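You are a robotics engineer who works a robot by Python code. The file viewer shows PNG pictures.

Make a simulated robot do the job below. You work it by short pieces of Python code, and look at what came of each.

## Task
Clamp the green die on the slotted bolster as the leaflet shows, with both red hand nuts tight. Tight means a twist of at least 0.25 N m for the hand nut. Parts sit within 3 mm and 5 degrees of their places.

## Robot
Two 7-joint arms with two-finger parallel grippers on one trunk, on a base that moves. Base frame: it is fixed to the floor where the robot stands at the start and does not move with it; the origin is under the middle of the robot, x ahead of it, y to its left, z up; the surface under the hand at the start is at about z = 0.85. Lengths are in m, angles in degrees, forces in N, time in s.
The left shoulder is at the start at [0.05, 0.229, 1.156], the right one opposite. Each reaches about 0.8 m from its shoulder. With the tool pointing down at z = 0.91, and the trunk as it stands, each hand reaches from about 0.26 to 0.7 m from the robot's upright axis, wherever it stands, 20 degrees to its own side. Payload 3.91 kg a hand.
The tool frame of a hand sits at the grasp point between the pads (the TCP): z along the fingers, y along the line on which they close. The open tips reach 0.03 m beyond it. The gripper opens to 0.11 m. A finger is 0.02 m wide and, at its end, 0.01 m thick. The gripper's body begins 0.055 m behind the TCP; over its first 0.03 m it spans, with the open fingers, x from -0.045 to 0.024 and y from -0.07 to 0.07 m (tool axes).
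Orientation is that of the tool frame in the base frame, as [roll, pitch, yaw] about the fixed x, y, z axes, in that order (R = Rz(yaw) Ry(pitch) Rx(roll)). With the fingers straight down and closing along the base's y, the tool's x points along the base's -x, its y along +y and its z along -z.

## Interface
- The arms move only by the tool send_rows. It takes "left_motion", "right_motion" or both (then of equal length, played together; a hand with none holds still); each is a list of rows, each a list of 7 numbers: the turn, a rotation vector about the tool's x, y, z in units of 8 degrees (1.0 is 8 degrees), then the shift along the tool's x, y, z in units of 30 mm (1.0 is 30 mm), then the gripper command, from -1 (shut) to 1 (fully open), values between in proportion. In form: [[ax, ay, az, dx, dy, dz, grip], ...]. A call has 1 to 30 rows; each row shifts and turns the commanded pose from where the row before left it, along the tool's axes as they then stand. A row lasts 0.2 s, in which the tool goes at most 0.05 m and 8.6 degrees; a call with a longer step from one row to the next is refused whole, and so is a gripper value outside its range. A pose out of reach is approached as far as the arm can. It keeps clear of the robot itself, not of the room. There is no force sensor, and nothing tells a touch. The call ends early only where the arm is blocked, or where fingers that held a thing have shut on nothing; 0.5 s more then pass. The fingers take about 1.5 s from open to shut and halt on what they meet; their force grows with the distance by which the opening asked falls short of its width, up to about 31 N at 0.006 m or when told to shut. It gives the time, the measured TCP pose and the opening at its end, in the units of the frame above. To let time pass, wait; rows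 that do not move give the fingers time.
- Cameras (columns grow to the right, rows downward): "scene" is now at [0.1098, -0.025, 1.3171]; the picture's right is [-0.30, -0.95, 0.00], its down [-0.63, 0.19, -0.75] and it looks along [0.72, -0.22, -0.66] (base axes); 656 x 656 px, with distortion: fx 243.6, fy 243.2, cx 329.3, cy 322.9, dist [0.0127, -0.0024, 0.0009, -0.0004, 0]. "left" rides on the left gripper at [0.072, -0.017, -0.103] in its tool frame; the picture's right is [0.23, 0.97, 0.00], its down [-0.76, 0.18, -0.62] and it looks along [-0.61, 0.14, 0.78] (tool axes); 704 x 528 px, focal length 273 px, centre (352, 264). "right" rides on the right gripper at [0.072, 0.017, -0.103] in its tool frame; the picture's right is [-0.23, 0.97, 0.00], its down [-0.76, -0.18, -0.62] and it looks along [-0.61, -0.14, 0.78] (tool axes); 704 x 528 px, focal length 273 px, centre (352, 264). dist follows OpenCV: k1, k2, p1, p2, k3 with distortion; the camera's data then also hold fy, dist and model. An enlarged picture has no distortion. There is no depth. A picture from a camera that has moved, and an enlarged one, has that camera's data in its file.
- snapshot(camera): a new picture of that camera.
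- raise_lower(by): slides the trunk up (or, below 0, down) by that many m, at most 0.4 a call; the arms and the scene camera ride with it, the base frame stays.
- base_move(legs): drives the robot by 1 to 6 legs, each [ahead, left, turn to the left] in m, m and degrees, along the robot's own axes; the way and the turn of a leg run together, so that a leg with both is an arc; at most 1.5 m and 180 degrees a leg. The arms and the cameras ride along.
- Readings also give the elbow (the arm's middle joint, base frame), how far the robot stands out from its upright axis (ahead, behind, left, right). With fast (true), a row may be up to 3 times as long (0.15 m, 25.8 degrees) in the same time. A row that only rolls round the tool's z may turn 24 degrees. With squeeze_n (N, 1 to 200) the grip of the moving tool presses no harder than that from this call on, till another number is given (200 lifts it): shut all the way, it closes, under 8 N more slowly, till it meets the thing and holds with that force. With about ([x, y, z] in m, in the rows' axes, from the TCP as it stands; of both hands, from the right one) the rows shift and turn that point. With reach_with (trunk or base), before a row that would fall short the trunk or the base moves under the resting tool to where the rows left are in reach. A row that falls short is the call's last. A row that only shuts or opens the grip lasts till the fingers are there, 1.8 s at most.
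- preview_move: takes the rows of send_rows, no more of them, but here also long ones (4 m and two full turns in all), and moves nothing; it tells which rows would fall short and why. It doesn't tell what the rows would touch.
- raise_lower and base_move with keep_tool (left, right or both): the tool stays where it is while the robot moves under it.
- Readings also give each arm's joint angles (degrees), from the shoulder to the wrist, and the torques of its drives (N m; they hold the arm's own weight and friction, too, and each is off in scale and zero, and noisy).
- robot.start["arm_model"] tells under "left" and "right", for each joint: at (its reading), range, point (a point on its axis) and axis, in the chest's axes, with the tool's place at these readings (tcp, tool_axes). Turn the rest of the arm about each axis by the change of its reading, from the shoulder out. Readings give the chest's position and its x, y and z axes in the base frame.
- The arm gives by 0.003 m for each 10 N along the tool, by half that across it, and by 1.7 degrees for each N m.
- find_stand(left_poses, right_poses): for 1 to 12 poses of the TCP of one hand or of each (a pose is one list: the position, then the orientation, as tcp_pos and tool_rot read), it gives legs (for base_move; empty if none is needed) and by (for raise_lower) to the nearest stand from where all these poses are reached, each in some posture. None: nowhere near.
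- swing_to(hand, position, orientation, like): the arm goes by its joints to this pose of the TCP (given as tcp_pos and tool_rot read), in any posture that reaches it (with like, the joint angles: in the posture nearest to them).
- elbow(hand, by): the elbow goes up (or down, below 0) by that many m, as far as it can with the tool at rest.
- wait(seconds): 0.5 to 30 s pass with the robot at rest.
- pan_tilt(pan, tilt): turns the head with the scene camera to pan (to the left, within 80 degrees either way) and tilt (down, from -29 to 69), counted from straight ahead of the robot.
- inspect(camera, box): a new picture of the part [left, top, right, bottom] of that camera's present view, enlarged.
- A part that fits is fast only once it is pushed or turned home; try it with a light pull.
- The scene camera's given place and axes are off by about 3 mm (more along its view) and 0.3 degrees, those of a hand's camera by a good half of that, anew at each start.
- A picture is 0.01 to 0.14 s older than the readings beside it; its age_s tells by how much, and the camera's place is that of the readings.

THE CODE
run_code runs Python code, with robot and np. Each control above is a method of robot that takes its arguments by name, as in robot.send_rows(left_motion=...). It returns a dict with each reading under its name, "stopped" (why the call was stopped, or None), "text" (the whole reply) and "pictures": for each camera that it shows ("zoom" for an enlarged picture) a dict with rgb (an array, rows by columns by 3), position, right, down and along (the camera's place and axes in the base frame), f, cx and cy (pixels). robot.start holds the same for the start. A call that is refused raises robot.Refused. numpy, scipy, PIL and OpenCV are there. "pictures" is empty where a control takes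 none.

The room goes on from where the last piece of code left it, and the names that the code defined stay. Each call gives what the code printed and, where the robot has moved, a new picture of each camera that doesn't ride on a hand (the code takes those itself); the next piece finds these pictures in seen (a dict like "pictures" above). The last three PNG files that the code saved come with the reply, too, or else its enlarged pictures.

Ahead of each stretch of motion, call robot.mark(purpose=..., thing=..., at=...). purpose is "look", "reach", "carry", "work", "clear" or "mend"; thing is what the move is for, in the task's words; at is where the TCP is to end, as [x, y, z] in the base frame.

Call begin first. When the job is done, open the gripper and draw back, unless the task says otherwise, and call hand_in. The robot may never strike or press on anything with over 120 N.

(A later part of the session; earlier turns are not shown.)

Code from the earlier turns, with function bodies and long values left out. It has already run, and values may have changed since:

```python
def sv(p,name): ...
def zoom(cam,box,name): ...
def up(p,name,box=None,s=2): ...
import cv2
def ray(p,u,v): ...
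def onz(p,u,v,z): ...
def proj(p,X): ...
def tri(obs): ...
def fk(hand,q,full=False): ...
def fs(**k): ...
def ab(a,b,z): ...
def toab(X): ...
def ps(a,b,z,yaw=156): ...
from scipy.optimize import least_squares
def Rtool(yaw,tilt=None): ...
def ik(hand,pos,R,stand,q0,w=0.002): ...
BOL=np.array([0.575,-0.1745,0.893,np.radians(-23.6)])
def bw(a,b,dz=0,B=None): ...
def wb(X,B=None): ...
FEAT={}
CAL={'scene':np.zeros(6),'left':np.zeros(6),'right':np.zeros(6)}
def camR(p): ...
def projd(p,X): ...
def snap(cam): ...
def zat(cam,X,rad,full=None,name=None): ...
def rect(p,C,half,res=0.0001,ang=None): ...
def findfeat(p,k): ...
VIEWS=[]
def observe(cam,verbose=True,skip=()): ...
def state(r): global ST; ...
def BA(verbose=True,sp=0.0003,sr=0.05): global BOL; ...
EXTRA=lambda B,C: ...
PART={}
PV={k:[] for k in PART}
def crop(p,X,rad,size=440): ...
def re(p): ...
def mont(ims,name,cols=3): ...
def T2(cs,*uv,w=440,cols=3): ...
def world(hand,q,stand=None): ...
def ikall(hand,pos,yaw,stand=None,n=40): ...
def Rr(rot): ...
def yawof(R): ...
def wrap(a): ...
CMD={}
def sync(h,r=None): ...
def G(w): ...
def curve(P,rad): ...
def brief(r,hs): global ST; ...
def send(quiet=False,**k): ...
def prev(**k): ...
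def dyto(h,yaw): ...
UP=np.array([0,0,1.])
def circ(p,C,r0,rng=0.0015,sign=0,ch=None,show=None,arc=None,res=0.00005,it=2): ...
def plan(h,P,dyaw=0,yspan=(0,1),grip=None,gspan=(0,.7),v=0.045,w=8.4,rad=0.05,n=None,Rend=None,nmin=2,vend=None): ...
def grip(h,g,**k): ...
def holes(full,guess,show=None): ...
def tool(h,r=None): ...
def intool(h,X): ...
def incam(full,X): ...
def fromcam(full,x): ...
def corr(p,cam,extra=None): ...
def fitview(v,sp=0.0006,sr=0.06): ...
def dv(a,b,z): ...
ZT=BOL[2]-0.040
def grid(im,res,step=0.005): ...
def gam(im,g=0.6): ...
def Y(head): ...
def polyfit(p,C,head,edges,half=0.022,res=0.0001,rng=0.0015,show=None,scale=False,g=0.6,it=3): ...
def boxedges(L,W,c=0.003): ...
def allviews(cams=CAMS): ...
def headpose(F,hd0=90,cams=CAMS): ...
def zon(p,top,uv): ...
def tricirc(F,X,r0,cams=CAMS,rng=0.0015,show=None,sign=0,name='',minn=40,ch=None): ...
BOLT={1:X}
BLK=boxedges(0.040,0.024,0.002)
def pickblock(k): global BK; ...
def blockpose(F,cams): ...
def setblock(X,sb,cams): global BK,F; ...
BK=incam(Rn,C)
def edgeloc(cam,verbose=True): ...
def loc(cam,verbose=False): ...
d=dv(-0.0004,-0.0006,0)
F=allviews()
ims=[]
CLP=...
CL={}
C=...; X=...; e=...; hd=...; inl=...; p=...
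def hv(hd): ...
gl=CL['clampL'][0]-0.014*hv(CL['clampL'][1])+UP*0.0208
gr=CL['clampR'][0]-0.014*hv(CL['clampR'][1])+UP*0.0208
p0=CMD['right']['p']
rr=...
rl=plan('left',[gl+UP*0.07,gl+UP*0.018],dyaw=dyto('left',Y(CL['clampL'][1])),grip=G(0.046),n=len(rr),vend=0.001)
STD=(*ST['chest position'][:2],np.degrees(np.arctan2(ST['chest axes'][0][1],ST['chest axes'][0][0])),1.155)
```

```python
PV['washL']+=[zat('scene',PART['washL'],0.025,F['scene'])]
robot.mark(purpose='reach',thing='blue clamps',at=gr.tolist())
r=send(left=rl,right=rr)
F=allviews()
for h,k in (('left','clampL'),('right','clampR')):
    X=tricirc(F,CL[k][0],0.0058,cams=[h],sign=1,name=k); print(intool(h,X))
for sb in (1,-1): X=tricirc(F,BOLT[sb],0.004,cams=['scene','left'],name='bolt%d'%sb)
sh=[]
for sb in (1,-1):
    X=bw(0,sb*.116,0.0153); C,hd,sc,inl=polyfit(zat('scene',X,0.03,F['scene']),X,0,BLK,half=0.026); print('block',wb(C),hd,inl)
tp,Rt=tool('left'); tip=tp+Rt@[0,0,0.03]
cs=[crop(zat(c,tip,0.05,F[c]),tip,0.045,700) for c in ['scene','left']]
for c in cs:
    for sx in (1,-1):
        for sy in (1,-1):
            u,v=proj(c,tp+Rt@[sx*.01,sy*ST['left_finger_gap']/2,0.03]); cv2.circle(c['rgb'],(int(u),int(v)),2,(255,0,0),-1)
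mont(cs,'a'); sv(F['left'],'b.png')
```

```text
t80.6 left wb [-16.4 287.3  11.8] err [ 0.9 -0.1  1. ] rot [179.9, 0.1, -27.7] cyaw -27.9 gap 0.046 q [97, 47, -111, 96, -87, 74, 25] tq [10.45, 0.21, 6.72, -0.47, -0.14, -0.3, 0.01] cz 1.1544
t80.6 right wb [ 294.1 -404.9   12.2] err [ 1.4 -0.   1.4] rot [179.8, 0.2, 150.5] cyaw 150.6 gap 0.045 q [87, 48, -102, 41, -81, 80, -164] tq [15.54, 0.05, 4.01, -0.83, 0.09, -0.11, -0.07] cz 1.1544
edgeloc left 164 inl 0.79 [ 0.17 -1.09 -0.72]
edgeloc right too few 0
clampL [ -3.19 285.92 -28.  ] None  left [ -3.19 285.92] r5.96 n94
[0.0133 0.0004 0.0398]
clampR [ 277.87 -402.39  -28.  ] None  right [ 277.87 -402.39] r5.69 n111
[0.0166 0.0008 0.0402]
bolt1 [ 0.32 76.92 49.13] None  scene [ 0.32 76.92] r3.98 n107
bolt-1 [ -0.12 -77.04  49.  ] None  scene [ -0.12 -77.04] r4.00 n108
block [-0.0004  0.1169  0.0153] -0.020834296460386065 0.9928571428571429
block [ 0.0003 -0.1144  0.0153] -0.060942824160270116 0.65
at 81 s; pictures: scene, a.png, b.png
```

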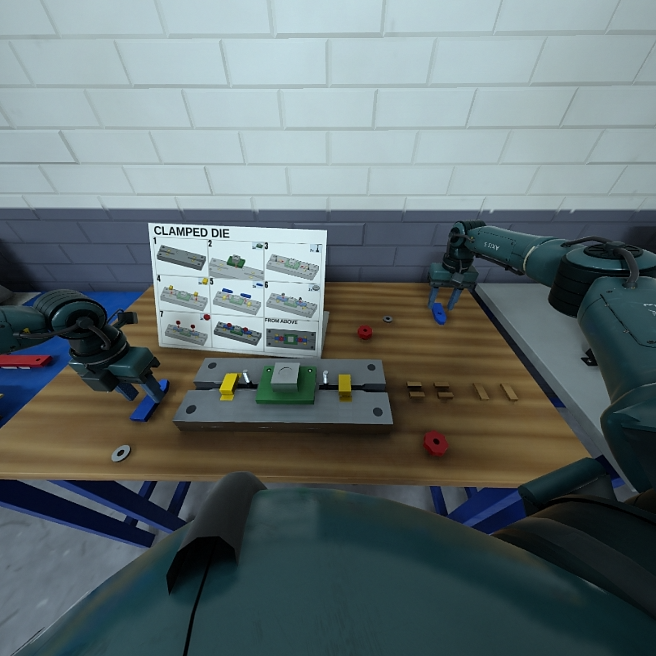

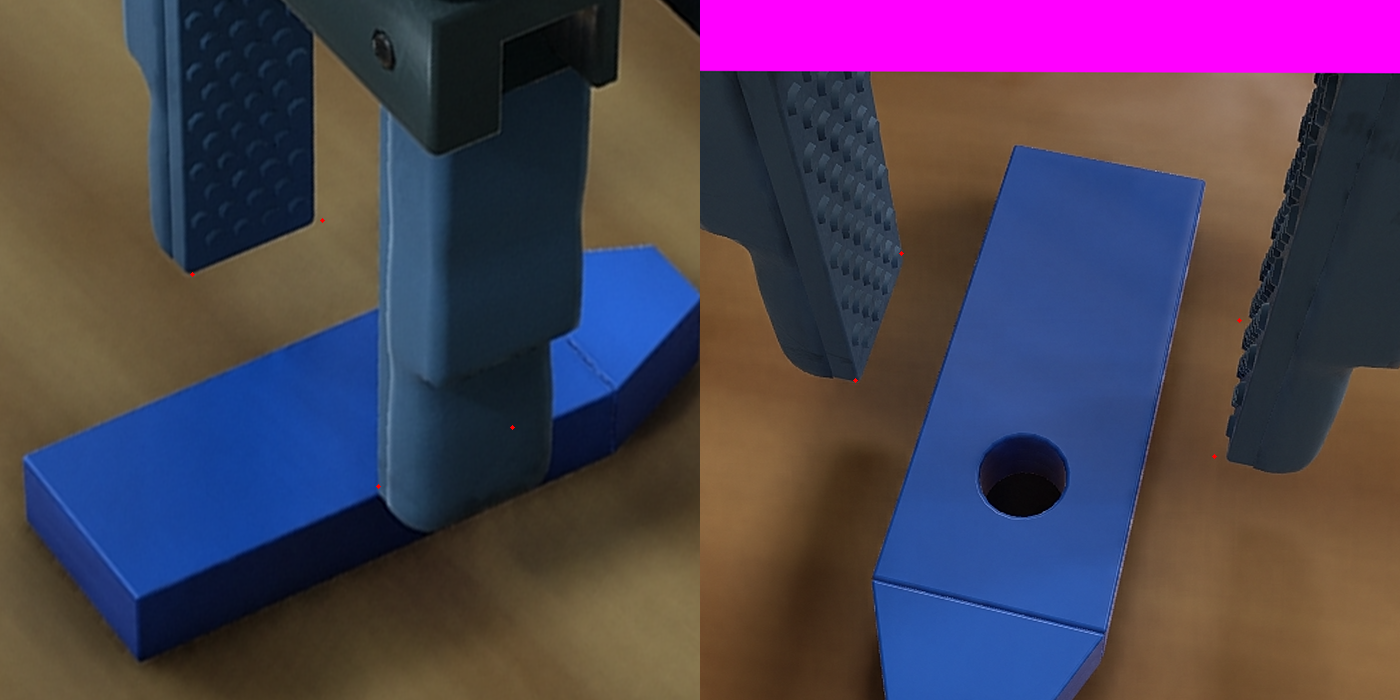

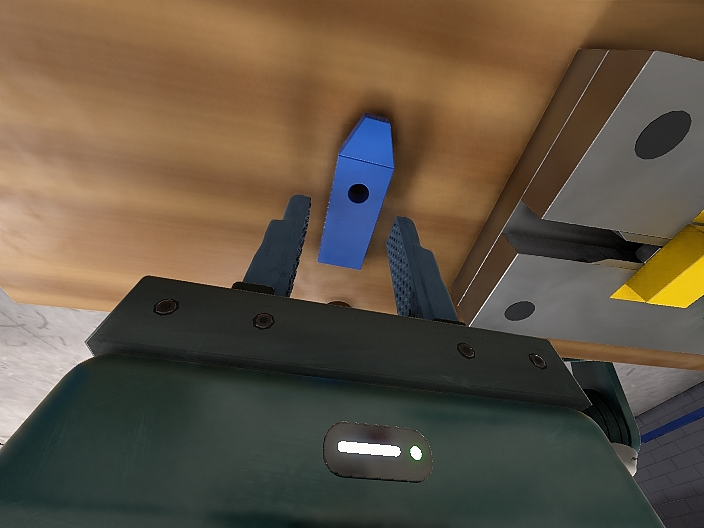

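```python
BOLT={1:bw(0.00035,0.0769,0.049),-1:bw(-0.0001,-0.077,0.049)}
rr=plan('right',[gr],v=0.01,vend=0.001); rl=plan('left',[gl],v=0.01,n=len(rr),vend=0.001)
r=send(left=rl,right=rr)
r=send(left=[[0,0,0,0,0,0,-1]],right=[[0,0,0,0,0,0,-1]])
assert 0.026<r['left_finger_gap']<0.032 and 0.026<r['right_finger_gap']<0.032
F=allviews(); CH={}
for h,k in (('left','clampL'),('right','clampR')):
    X=tricirc(F,CL[k][0],0.0058,cams=[h],sign=1,name=k); print(intool(h,X)); CH[h]=incam(F[h],X)
    C2,hd,sc,inl=polyfit(zat(h,X,0.055,F[h]),X,CL[k][1],CLP,half=0.06,g=1,rng=0.001,scale=True); print(wb(C2),hd,sc,inl)
tl=BOLT[1]+dv(0,0.014,0.038); p0=CMD['left']['p']
rl=plan('left',[p0+UP*0.10,tl+UP*0.012,tl],dyaw=dyto('left',Y(-90)),yspan=(0.25,0.95),rad=[0.04,0.01],vend=0.0005)
p0=CMD['right']['p']
rr=plan('right',[p0+UP*0.09,bw(0.01,-0.2,0.105)],dyaw=dyto('right',Y(90)),yspan=(0.15,0.95),rad=0.04,n=len(rl))
if len(rr)>len(rl): rl=plan('left',[CMD['left']['p']+UP*0.10,tl+UP*0.012,tl],dyaw=dyto('left',Y(-90)),yspan=(0.25,0.95),rad=[0.04,0.01],vend=0.0005,n=len(rr))
prev(left=rl,right=rr)
robot.mark(purpose='carry',thing='blue clamps',at=(BOLT[1]+dv(0,0.014,0)).tolist())
r=send(left=rl,right=rr)
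def clamppose(h,sb,cams):
    global F
    F=allviews(); X=fromcam(F[h],CH[h]); print('pred',wb(X)*1000); sh=[]
    X=tricirc(F,X,0.0058,cams=cams,sign=1,name='hole',show=sh)
    C2,hd,sc,inl=polyfit(zat(h,X,0.055,F[h]),X,-90*sb,CLP,half=0.06,g=1,rng=0.002,scale=True); print(wb(C2),hd,sc,inl)
    mont([crop(zat(c,X-UP*.01,0.05,F[c]),X-UP*.01,0.05,600) for c in ['scene',h]]+sh,'a',2); return X,hd
X,hd=clamppose('left',1,['scene','left'])
```

```text
t81.7 left wb [-17.4 285.9  -6.1] err [-0.6 -1.   1.1] rot [179.9, 0.1, -27.7] cyaw -27.9 gap 0.046 q [95, 47, -112, 95, -88, 72, 25] tq [10.47, 0.61, 6.53, -0.19, -0.23, -0.41, 0.05] cz 1.1544
t81.7 right wb [ 293.2 -404.5   -6.7] err [0.8 0.8 0.5] rot [179.7, 0.2, 150.5] cyaw 150.6 gap 0.045 q [85, 47, -101, 39, -80, 78, -165] tq [16.1, 1.17, 3.78, -0.81, 0.08, -0.11, -0.07] cz 1.1544
t82.4 left wb [-17.5 285.8  -6.2] err [-0.7 -1.1  1. ] rot [179.9, 0.1, -27.7] cyaw -27.9 gap 0.0295 q [95, 47, -112, 95, -88, 72, 25] tq [10.57, 1.05, 6.45, -0.52, -0.2, -0.39, 0.04] cz 1.1544
t82.4 right wb [ 293.3 -404.6   -6.4] err [0.8 0.6 0.8] rot [179.8, 0.1, 150.6] cyaw 150.6 gap 0.0298 q [85, 47, -101, 39, -80, 78, -165] tq [15.05, 1.74, 3.91, -1.27, 0.02, -0.04, -0.14] cz 1.1544
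edgeloc left 77 inl 0.79 [ 0.01 -1.26  0.39]
edgeloc right too few 0
clampL [ -3.38 285.62 -28.  ] None  left [ -3.38 285.62] r5.98 n98
[ 0.0141 -0.0008  0.0218]
[-0.003   0.2856 -0.028 ] -4.2333406804451625 0.990459681586032 0.4266917293233083
clampR [ 278.05 -403.31  -28.  ] None  right [ 278.05 -403.31] r5.73 n105
[ 0.0154 -0.0002  0.0216]
[ 0.2791 -0.4033 -0.028 ] 174.57157879833557 1.0180233025715477 0.518796992481203
every row is in reach
t85.8 left wb [ 2.  92.5 87.5] err [2.2 0.8 0.5] rot [179.9, -0.3, -113.8] cyaw -113.8 gap 0.0295 q [101, 24, -101, 99, -81, 82, -35] tq [11.71, 2.0, 7.44, -0.98, -0.18, -0.46, 0.05] cz 1.1546
t85.8 right wb [  10.8 -200.2  105.4] err [ 0.6 -0.5  0.4] rot [180.0, -0.1, 66.4] cyaw 66.2 gap 0.0298 q [107, 61, -103, 127, -82, 86, -6] tq [10.55, -1.78, 6.02, -1.05, 0.13, -0.14, -0.18] cz 1.1546
edgeloc left 74 inl 1.00 [-0.66  0.73 -1.07]
drop right ('mark', 1, -1) 0.3
edgeloc right 226 inl 1.00 [-0.99 -0.16 -0.8 ]
pred [ 1.8468 79.0705 65.823 ]
hole [ 1.63 79.19 65.23] [0.0, 0.0]  scene [ 1.63 79.18] r5.76 n76 left [ 1.63 79.21] r5.92 n101
[0.0017 0.079  0.0652] -90.2805770224704 0.9910590073043903 0.6127819548872181
at 86 s; pictures: scene, a.png
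```

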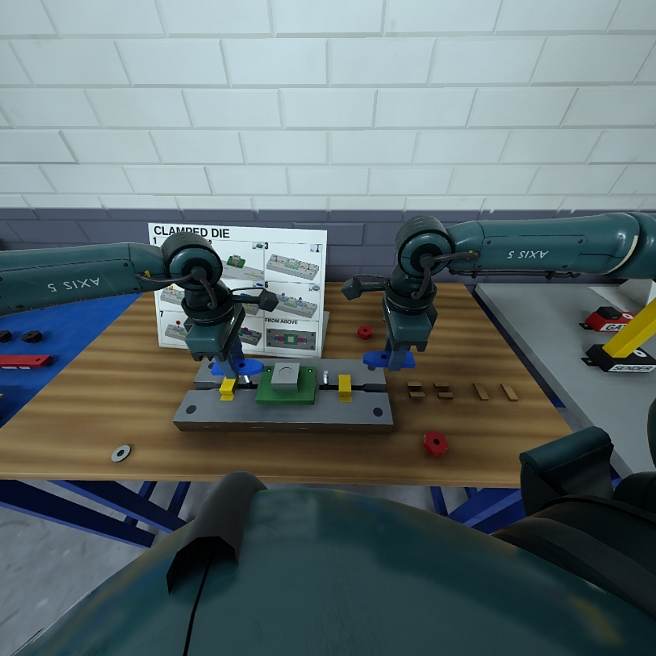

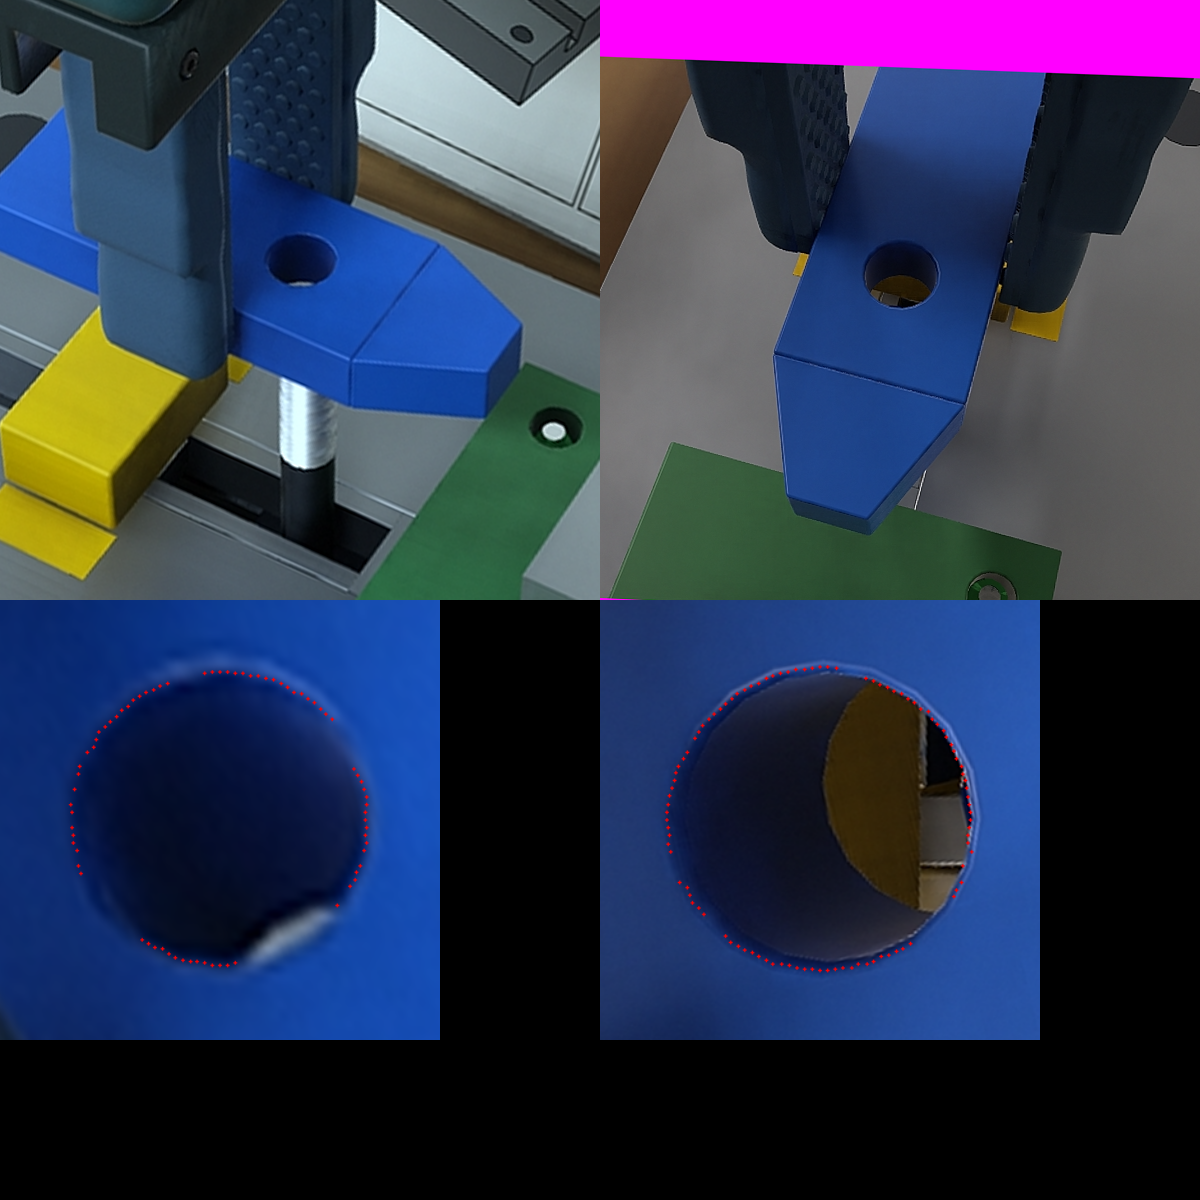

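```python
def step(h,d,v=0.004,**k):
    return send(**{h:plan(h,[CMD[h]['p']+d],v=v,vend=0.0005,**k)})
def align(h,sb,X,measure,zhover,tol=0.0006,g0=0.7):
    for i in range(4):
        e=wb(X)-wb(BOLT[sb])
        if np.linalg.norm(e[:2])<tol: return X
        g=g0 if i==0 else 0.9
        step(h,dv(-e[0]*g,-e[1]*g,min(0,zhover-wb(X)[2])*(0.7 if i==0 else 0.5))); X=measure()
    raise RuntimeError('not aligned')
CH['left']=incam(F['left'],X)
X=align('left',1,X,lambda:clamppose('left',1,['scene','left'])[0],0.0625)
e=wb(X)-wb(BOLT[1]); p0=CMD['left']['p']; d=dv(-e[0]*.7,-e[1]*.7,0)
r=send(left=plan('left',[p0+d-UP*0.001,p0+d+UP*(0.052-wb(X)[2])],v=0.004,rad=0.0005))
X,hd=clamppose('left',1,['scene','left'])
```

```text
t86.5 left wb [ 0.1 91.  85.4] err [1.2 1.3 0.3] rot [179.9, -0.3, -113.7] cyaw -113.8 gap 0.0295 q [100, 24, -101, 99, -81, 82, -34] tq [11.5, 1.74, 7.38, -0.73, -0.25, -0.46, 0.12] cz 1.1546
edgeloc left 87 inl 1.00 [-0.51  1.05 -0.19]
edgeloc right 226 inl 1.00 [-0.99 -0.25 -0.83]
pred [-0.0679 77.8234 63.7652]
hole [-0.07 77.68 63.87] [0.0001, 0.0001]  scene [-0.1  77.57] r5.72 n74 left [-0.07 77.79] r5.92 n97
[0.     0.0775 0.0639] -90.15724699829138 0.9899523686665558 0.6240601503759399
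t87.0 left wb [-0.8 90.4 85.6] err [0.2 1.9 1.2] rot [179.9, -0.3, -113.7] cyaw -113.8 gap 0.0295 q [100, 24, -101, 99, -81, 82, -34] tq [11.79, 1.3, 7.62, -0.96, -0.18, -0.42, 0.06] cz 1.1546
edgeloc left 83 inl 0.99 [-0.62  1.17 -0.68]
edgeloc right 223 inl 1.00 [-0.3  -0.39 -1.03]
pred [ 0.0092 76.8531 63.7842]
hole [ 0.   76.89 63.73] [0.0, 0.0]  scene [-0.   76.89] r5.82 n71 left [ 0.01 76.89] r5.93 n97
[0.0001 0.0767 0.0637] -90.25626661305596 0.9918059200952585 0.6203007518796992
t88.2 left wb [ 0.  89.3 73.6] err [0.2 0.7 1. ] rot [179.9, -0.3, -113.7] cyaw -113.8 gap 0.0295 q [99, 24, -102, 99, -82, 81, -34] tq [11.77, 1.89, 7.49, -0.76, -0.24, -0.46, 0.11] cz 1.1546
edgeloc left 65 inl 0.92 [-1.06  0.98  1.11]
edgeloc right 226 inl 1.00 [-0.27 -0.4  -1.12]
pred [ 0.1767 77.138  52.017 ]
hole [ 0.18 77.1  51.79] [0.0002, 0.0002]  scene [ 0.1  76.89] r5.87 n83 left [ 0.18 77.3 ] r5.90 n102
[0.0002 0.077  0.0518] -90.17349406348254 0.9914928695610798 0.6071428571428571
at 88 s; pictures: scene, a.png
```

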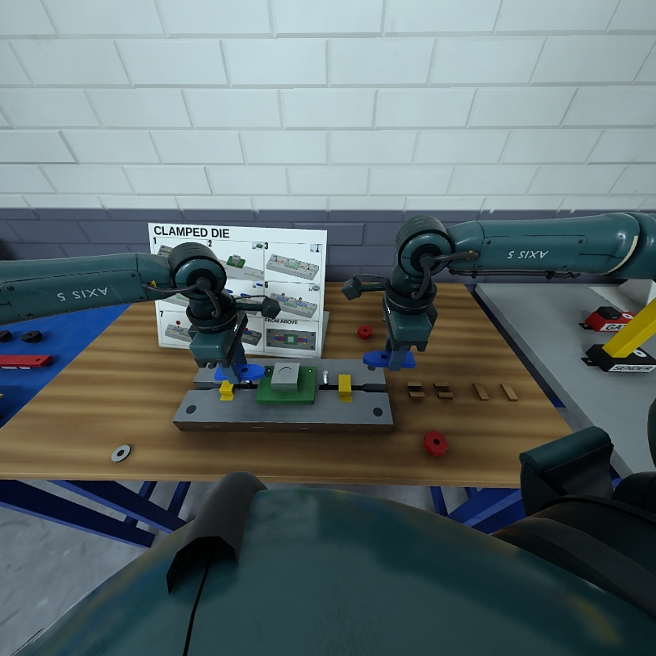

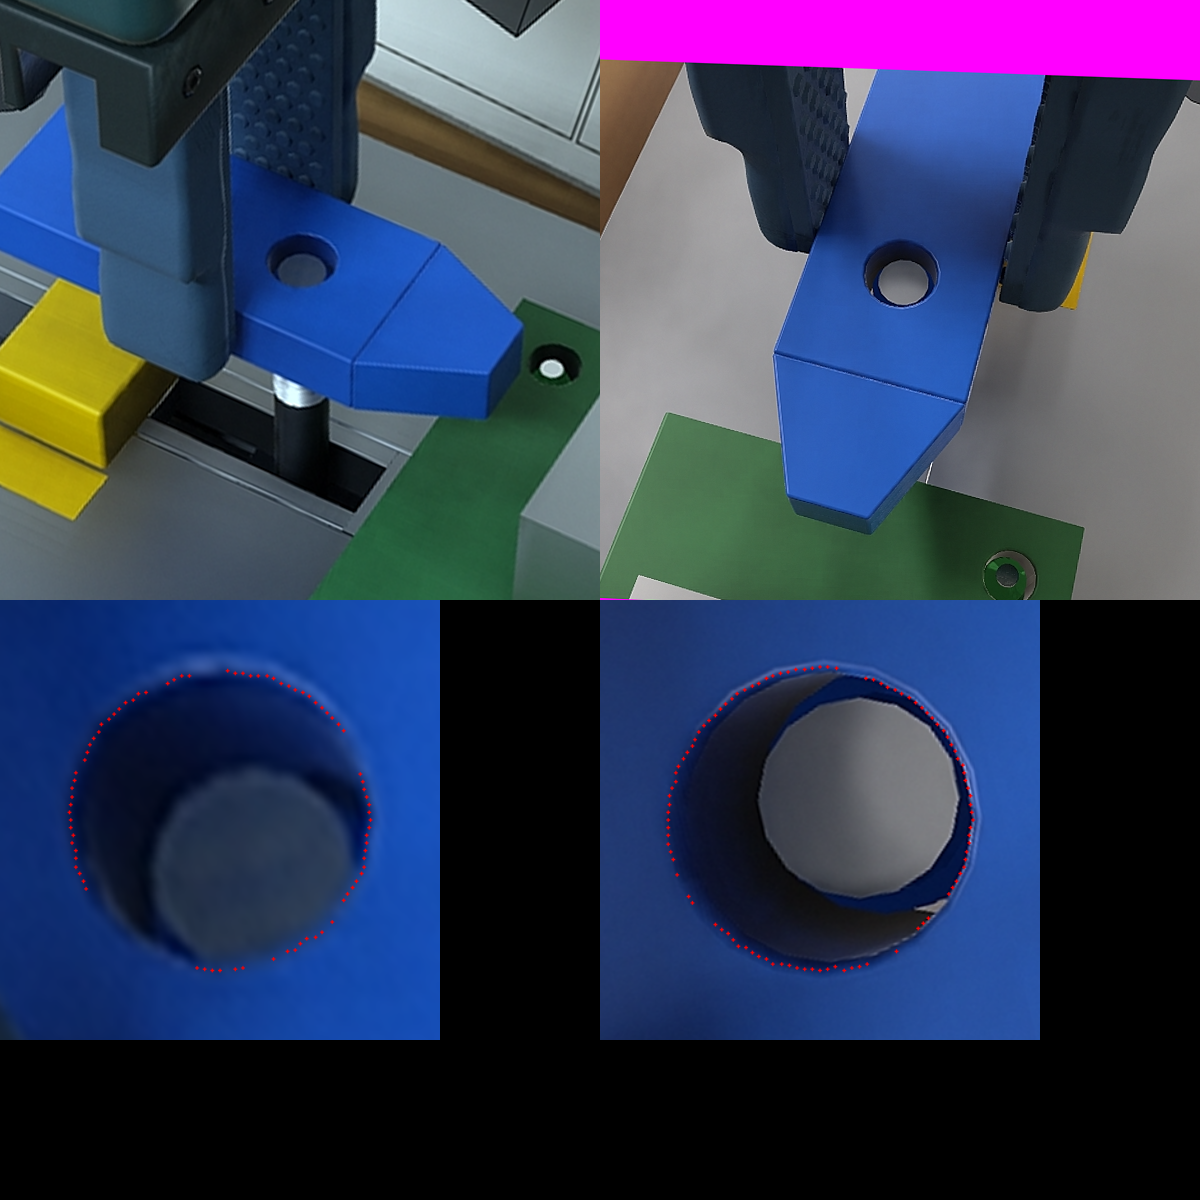

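```python
step('left',dv(0,-0.0003,0.0275-wb(X)[2]),v=0.007)
F=allviews(); X=fromcam(F['left'],CH['left']); print(wb(X)*1000); assert wb(X)[2]<0.029
robot.mark(purpose='clear',thing='blue clamp',at=(CMD['left']['p']+UP*0.05).tolist())
r=grip('left',G(0.044))
F=allviews(); X=tricirc(F,BOLT[1],0.004,cams=['scene','left'],name='boltL')
def clampfit(sb,cams,show=None):
    for c in cams:
        X=bw(0,sb*0.0768,0.0277); p=zat(c,X+dv(0,sb*0.008,0),0.055,F[c])
        C2,hd,sc,inl=polyfit(p,X,-90*sb,CLP,half=(0.06,0.025),g=1,rng=0.002,show=show); print('clamp',sb,c,(wb(C2)*1000).round(2),round(hd,2),round(inl,2))
sh=[]; clampfit(1,['scene','left'],sh); mont(sh,'a',1)
PV['washL'].append(zat('scene',PART['washL'],0.025,F['scene'])); PV['washR'].append(zat('scene',PART['washR'],0.025,F['scene'])); ims=[]
for k in ('washL','washR'):
    X=PART[k].copy(); X[2]=ZT+0.004; print(wb(X))
    for p in PV[k]: ims.append(grid(rect(re(p),X,0.02,0.000125)[0],0.000125))
mont(ims,'b',5)
```

```text
t89.3 left wb [-0.5 89.4 48.9] err [-0.   1.2  0.5] rot [179.9, -0.3, -113.7] cyaw -113.8 gap 0.0295 q [97, 23, -103, 99, -85, 79, -33] tq [11.39, 1.43, 6.66, -0.4, -0.26, -0.41, 0.07] cz 1.1546
edgeloc left 33 inl 0.97 [-1.62  1.24  0.13]
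edgeloc right 224 inl 1.00 [-0.27 -0.39 -1.12]
[-0.4798 75.5983 27.9898]
t89.9 left wb [-0.3 89.3 48.9] err [0.1 1.  0.5] rot [179.9, -0.2, -113.7] cyaw -113.8 gap 0.0436 q [97, 23, -103, 99, -85, 79, -33] tq [10.87, 1.8, 6.91, -0.58, -0.17, -0.43, 0.03] cz 1.1546
edgeloc left 89 inl 0.99 [-1.5   1.15  0.31]
edgeloc right 224 inl 1.00 [-0.21 -0.38 -0.99]
boltL [ 0.26 76.5  47.9 ] [0.0004, 0.0004]  scene [-0.26 75.92] r4.03 n59 left [ 0.36 76.66] r4.02 n112
clamp 1 scene [-0.54 75.6  27.7 ] -90.1 0.53
clamp 1 left [-0.24 75.17 27.7 ] -90.08 0.76
[-0.1152  0.285  -0.0359]
[ 0.2638 -0.2488 -0.0359]
at 90 s; pictures: scene, a.png, b.png
```

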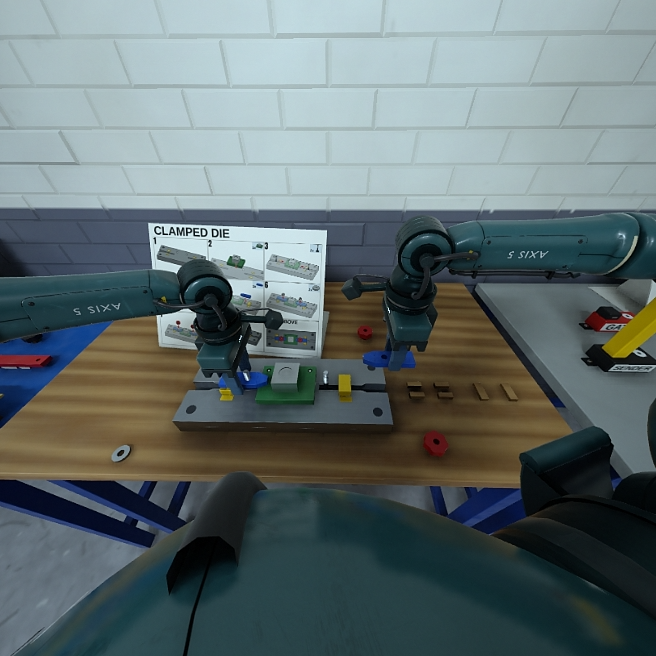

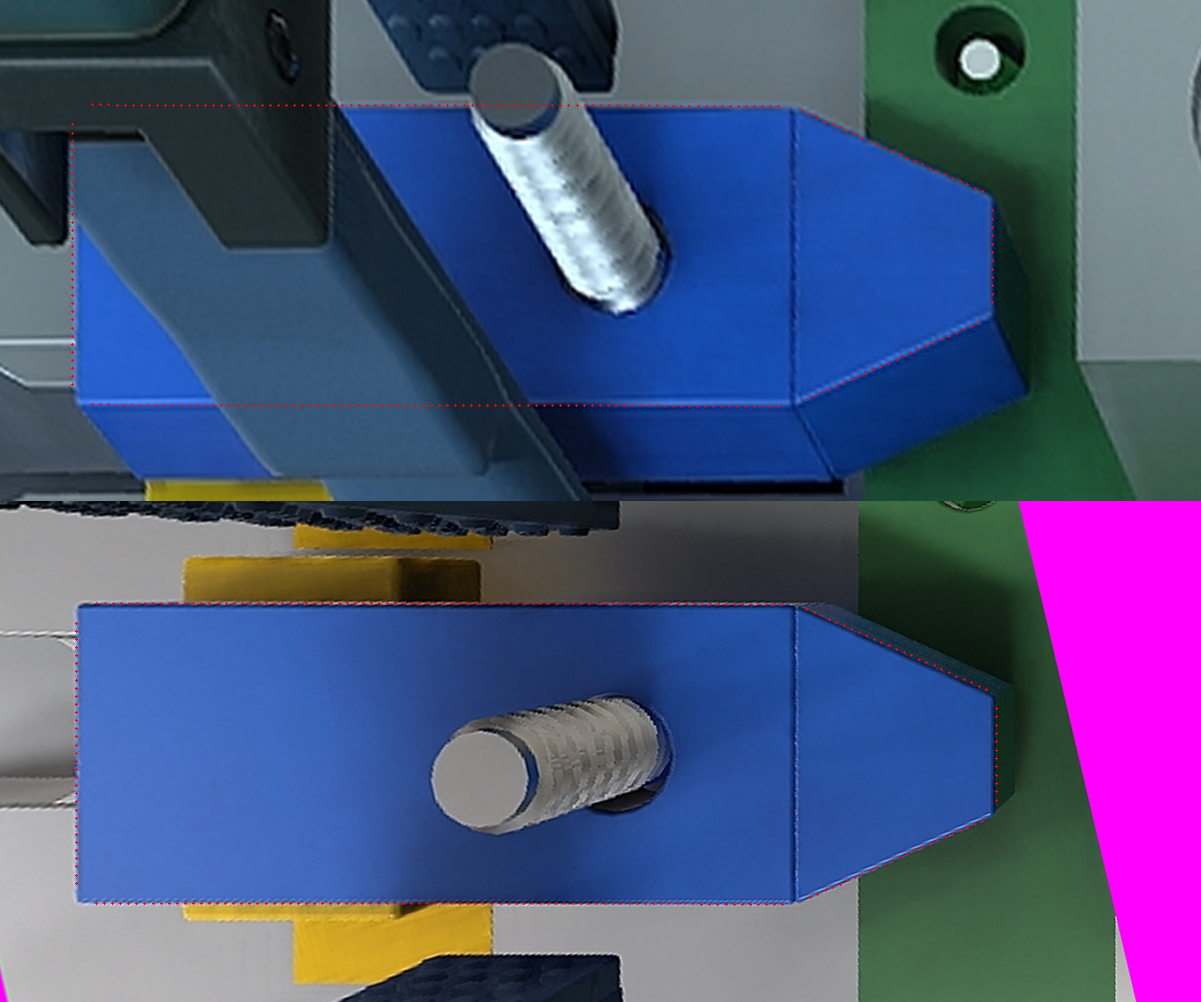

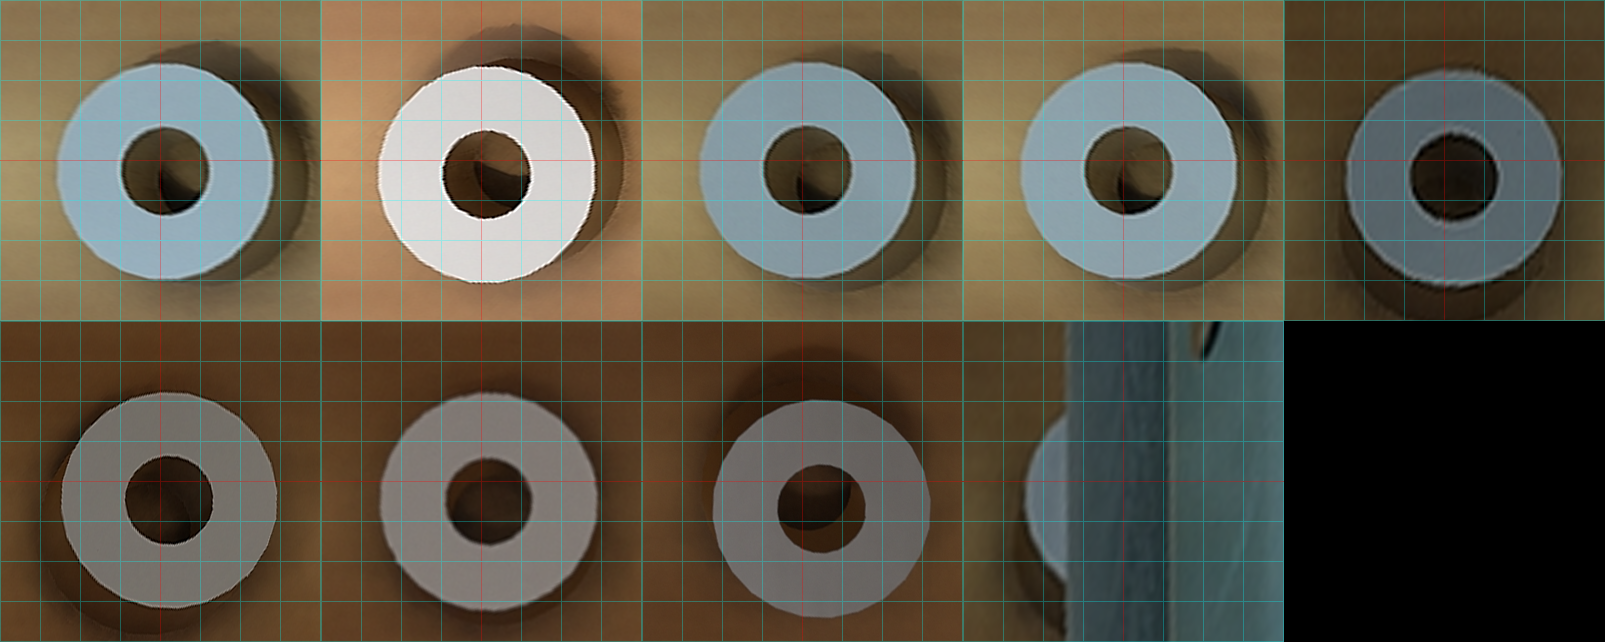

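```python
WA={}
for k,c0 in (('washL',(-0.1168,0.2844)),('washR',(0.2614,-0.250))):
    obs=[]
    for p in PV[k][:4 if k=='washL' else 3]:
        p=re(p); C,rr_,n=circ(p,bw(*c0,-0.036),0.0135,0.001); obs.append((p,*proj(p,C))); print(k,wb(C),round(rr_*1000,2),n)
    X,e=tri(obs); print(wb(X),e); WA[k]=X
p0=CMD['left']['p']; t=WA['washL']+UP*0.040
rl=plan('left',[p0+UP*0.045,t+UP*0.075,t],dyaw=dyto('left',Y(-10)),yspan=(0.2,0.85),grip=G(0.040),gspan=(0.3,0.8),rad=[0.012,0.05],vend=0.0005)
tr=BOLT[-1]+dv(0,-0.0152,0.038)
rr=plan('right',[tr+UP*0.012,tr],n=len(rl),rad=0.02,vend=0.0005)
prev(left=rl,right=rr)
robot.mark(purpose='carry',thing='blue clamp',at=(BOLT[-1]+dv(0,-0.015,0)).tolist())
r=send(left=rl,right=rr)
X,hd=clamppose('right',-1,['scene','right'])
```

```text
washL [-0.1166  0.2845 -0.036 ] 13.5 120
washL [-0.117   0.2844 -0.036 ] 13.52 118
washL [-0.1164  0.2845 -0.036 ] 13.49 120
washL [-0.1165  0.2844 -0.036 ] 13.5 120
[-0.1168  0.2837 -0.0351] [0.0, 0.0, 0.0, 0.0]
washR [ 0.2617 -0.25   -0.036 ] 13.48 111
washR [ 0.2615 -0.2499 -0.036 ] 13.49 120
washR [ 0.2613 -0.2497 -0.036 ] 13.58 119
[ 0.2611 -0.2498 -0.0355] [0.0001, 0.0001, 0.0001]
every row is in reach
t93.4 left wb [-117.4  285.5    4.9] err [ 0.2  1.9 -0. ] rot [179.8, -0.2, -33.9] cyaw -33.8 gap 0.0406 q [98, 64, -113, 118, -94, 74, 26] tq [7.43, 0.19, 6.11, 0.14, -0.27, -0.45, 0.06] cz 1.154
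t93.4 right wb [ -0.7 -92.7  86.2] err [-0.7 -0.2 -0.8] rot [180.0, -0.1, 66.4] cyaw 66.2 gap 0.0298 q [104, 38, -103, 118, -83, 81, 6] tq [13.28, -0.94, 6.34, -1.13, 0.07, -0.1, -0.1] cz 1.154
edgeloc left 55 inl 0.98 [-0.83 -0.85 -1.54]
edgeloc right 86 inl 1.00 [ 0.27 -0.63 -0.22]
pred [ -0.212  -76.9595  64.2359]
hole [ -0.33 -76.34  65.08] [0.0, 0.0]  scene [ -0.35 -76.31] r5.50 n58 right [ -0.32 -76.38] r5.74 n84
[-0.0007 -0.0782  0.0651] 88.6964937726151 1.0325293114285319 0.4774436090225564
at 93 s; pictures: scene, a.png
```

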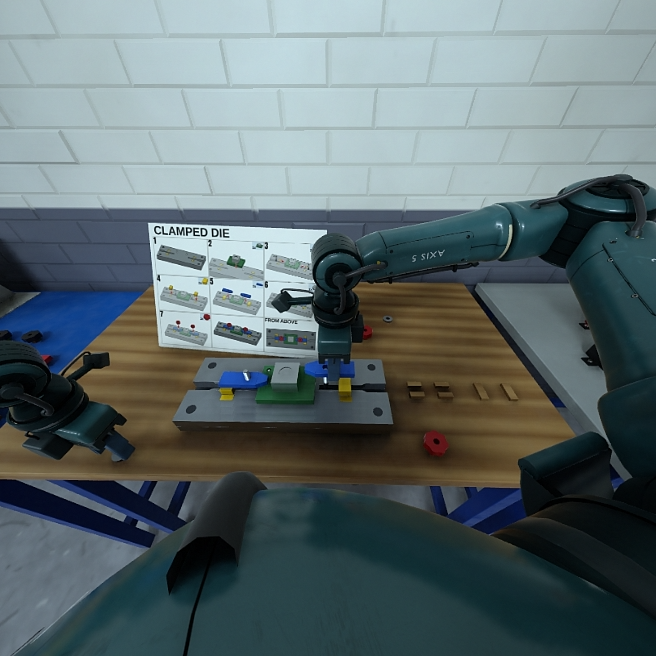

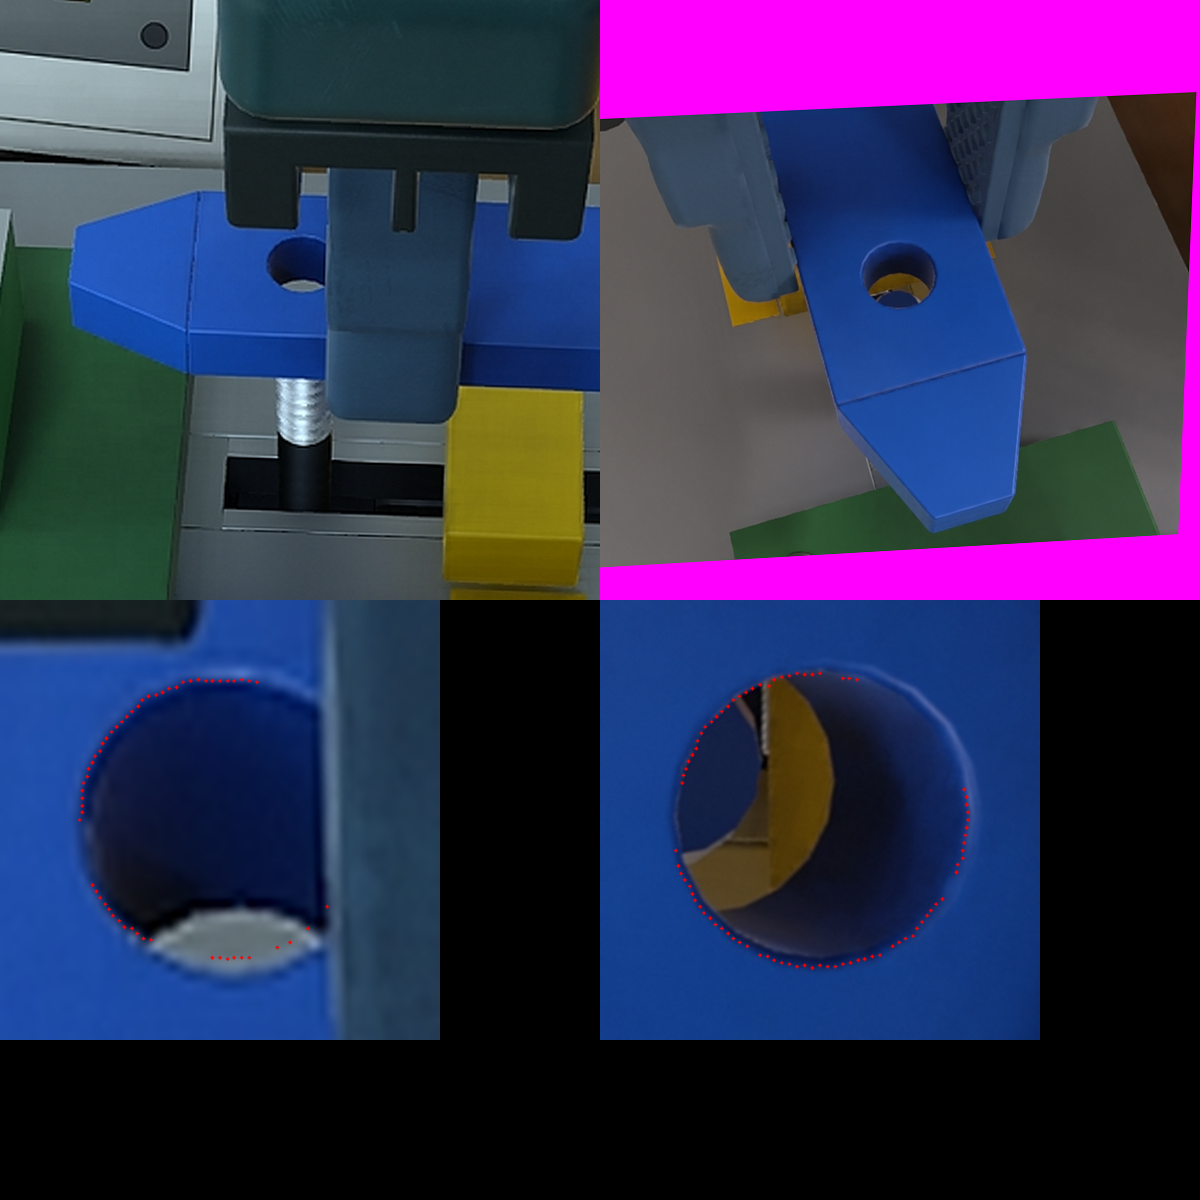

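```python
step('right',dv(0.0001,0,-0.0125))
F=allviews(); X=fromcam(F['right'],CH['right']); X2=tricirc(F,X,0.0058,cams=['right'],sign=1,name='hole'); print(wb(X)*1000)
Xb=tricirc(F,BOLT[-1],0.004,cams=['right'],name='bolt',rng=0.001)
assert np.linalg.norm(X-X2)<0.0007 and wb(X)[2]<0.054
step('right',dv(0,0,0.0275-wb(X)[2]),v=0.007)
F=allviews(); X=fromcam(F['right'],CH['right']); print(wb(X)*1000); assert wb(X)[2]<0.029
sh=[]; clampfit(-1,['scene','right'],sh); mont(sh,'a',1)
```

```text
t94.6 right wb [ -0.2 -93.4  74.6] err [-0.7 -1.   0.1] rot [180.0, -0.1, 66.4] cyaw 66.2 gap 0.0298 q [102, 38, -104, 118, -85, 80, 7] tq [13.21, -0.06, 6.43, -0.89, 0.16, -0.15, -0.18] cz 1.154
edgeloc left 57 inl 0.96 [-0.81 -0.84 -1.61]
edgeloc right 75 inl 0.96 [ 0.32  0.04 -1.05]
hole [ -0.17 -76.47  51.96] None  right [ -0.17 -76.47] r5.76 n78
[ -0.1354 -76.4918  51.9558]
bolt [  0.04 -77.1   49.  ] None  right [  0.04 -77.1 ] r4.02 n120
t95.7 right wb [ -0.5 -91.2  50.7] err [-0.   1.1  0.7] rot [180.0, -0.1, 66.3] cyaw 66.2 gap 0.0298 q [99, 38, -106, 118, -88, 78, 7] tq [13.63, -0.75, 6.64, -0.12, 0.07, -0.16, -0.08] cz 1.154
edgeloc left 57 inl 0.96 [-0.78 -0.72 -1.51]
edgeloc right 36 inl 1.00 [-0.32  0.14 -0.11]
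[  0.0681 -76.4612  28.446 ]
clamp -1 scene [  0.45 -76.36  27.7 ] 89.72 0.67
clamp -1 right [ -0.07 -76.46  27.7 ] 90.16 0.78
at 96 s; pictures: scene, a.png
```

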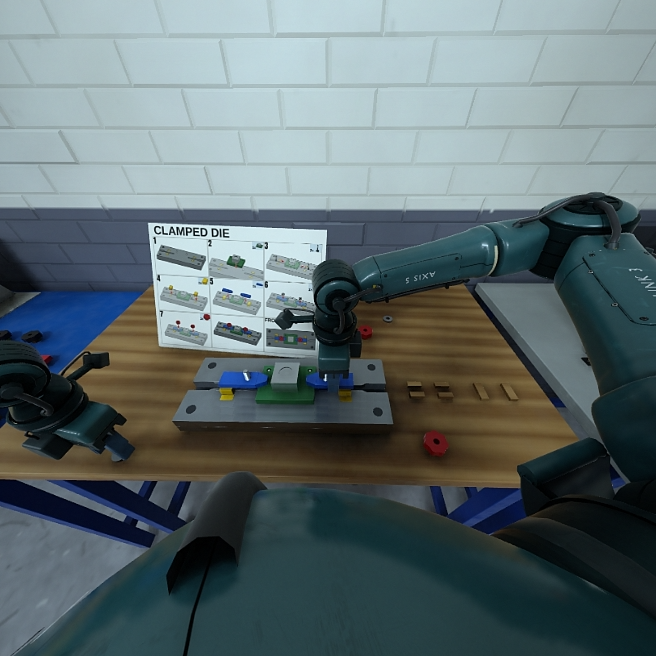

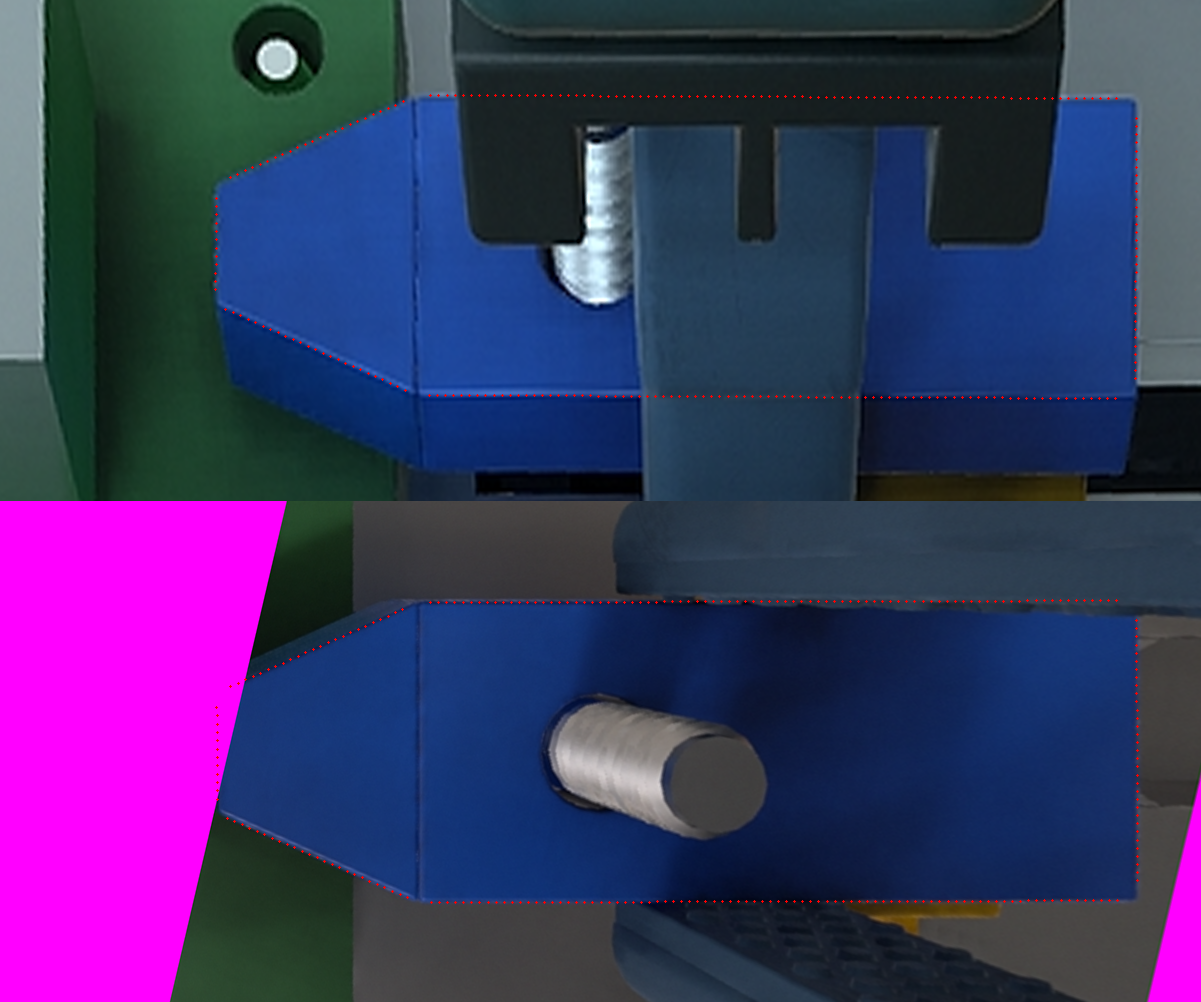

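```python
robot.mark(purpose='clear',thing='blue clamp',at=(CMD['right']['p']+UP*0.045).tolist())
r=grip('right',G(0.044))
p0=CMD['right']['p']; t=WA['washR']+UP*0.040
rr=plan('right',[p0+UP*0.045,bw(0.06,-0.2,0.09),t+UP*0.05,t],dyaw=dyto('right',Y(10)),yspan=(0.15,0.85),grip=G(0.040),gspan=(0.3,0.8),rad=[0.012,0.06,0.03],vend=0.0005)
robot.mark(purpose='reach',thing='washers',at=(WA['washR']+UP*0.026).tolist())
r=send(right=rr)
F=allviews()
MOUNT={'left':np.array([0.072,-0.0168,-0.1028]),'right':np.array([0.072,0.0168,-0.1028])}
def c2t(h,full,X):
    """point in the tool frame, free of the noise in the camera's place"""
    _,Rt=tool(h); return MOUNT[h]+Rt.T@(camR(full['raw'])@CAL[h][:3]+np.array(X)-full['position'])
def bysize(h,X,r0,rng=0.002,show=None,sign=0):
    p=zat(h,X,r0+0.008,F[h]); C,rr_,n=circ(p,X,r0,rng,sign,show=show); o=p['position']; X2=o+(C-o)*r0/rr_
    print(h,'on plane',(wb(C)*1000).round(2),'r %.2f n%d'%(rr_*1000,n),'by size',(wb(X2)*1000).round(2),'in tool',(c2t(h,F[h],X2)*1000).round(2)); return X2
sh=[]; WX={h:bysize(h,WA[k],0.0135,show=sh) for h,k in (('left','washL'),('right','washR'))}
for sb in (1,-1): BOLT[sb]=tricirc(F,bw(*wb(BOLT[sb])[:2],0.049),0.004,cams=['scene'],name='bolt%d'%sb,show=sh); clampfit(sb,['scene'])
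mont(sh,'a',4)
```

```text
t96.3 right wb [ -0.5 -91.1  50.9] err [-0.   1.3  0.9] rot [179.9, -0.1, 66.3] cyaw 66.2 gap 0.0438 q [99, 38, -105, 118, -88, 78, 7] tq [12.6, -0.49, 5.81, -0.24, 0.16, -0.06, -0.12] cz 1.154
t99.9 right wb [ 261.1 -249.     5.4] err [0.3 0.7 0.9] rot [-179.9, -0.1, -13.8] cyaw -13.8 gap 0.0407 q [92, 41, -108, 60, -80, 76, 26] tq [16.48, -0.23, 5.13, -0.75, 0.06, -0.15, -0.07] cz 1.153
edgeloc left 55 inl 0.95 [-0.72 -0.94 -1.75]
edgeloc right too few 14
left on plane [-116.42  282.67  -35.06] r 13.35 n118 by size [-117.26  282.6   -36.65] in tool [ 0.16  1.42 40.65]
right on plane [ 260.45 -249.75  -35.5 ] r 13.53 n120 by size [ 260.62 -249.76  -35.18] in tool [-1.39  1.45 41.61]
bolt1 [ 0.32 76.27 49.  ] None  scene [ 0.32 76.27] r4.00 n100
clamp 1 scene [-0.5  75.52 27.7 ] -90.06 0.92
bolt-1 [ -0.12 -77.03  49.  ] None  scene [ -0.12 -77.03] r4.00 n99
clamp -1 scene [ -0.26 -76.29  27.7 ] 89.95 0.78
at 100 s; pictures: scene, a.png
```

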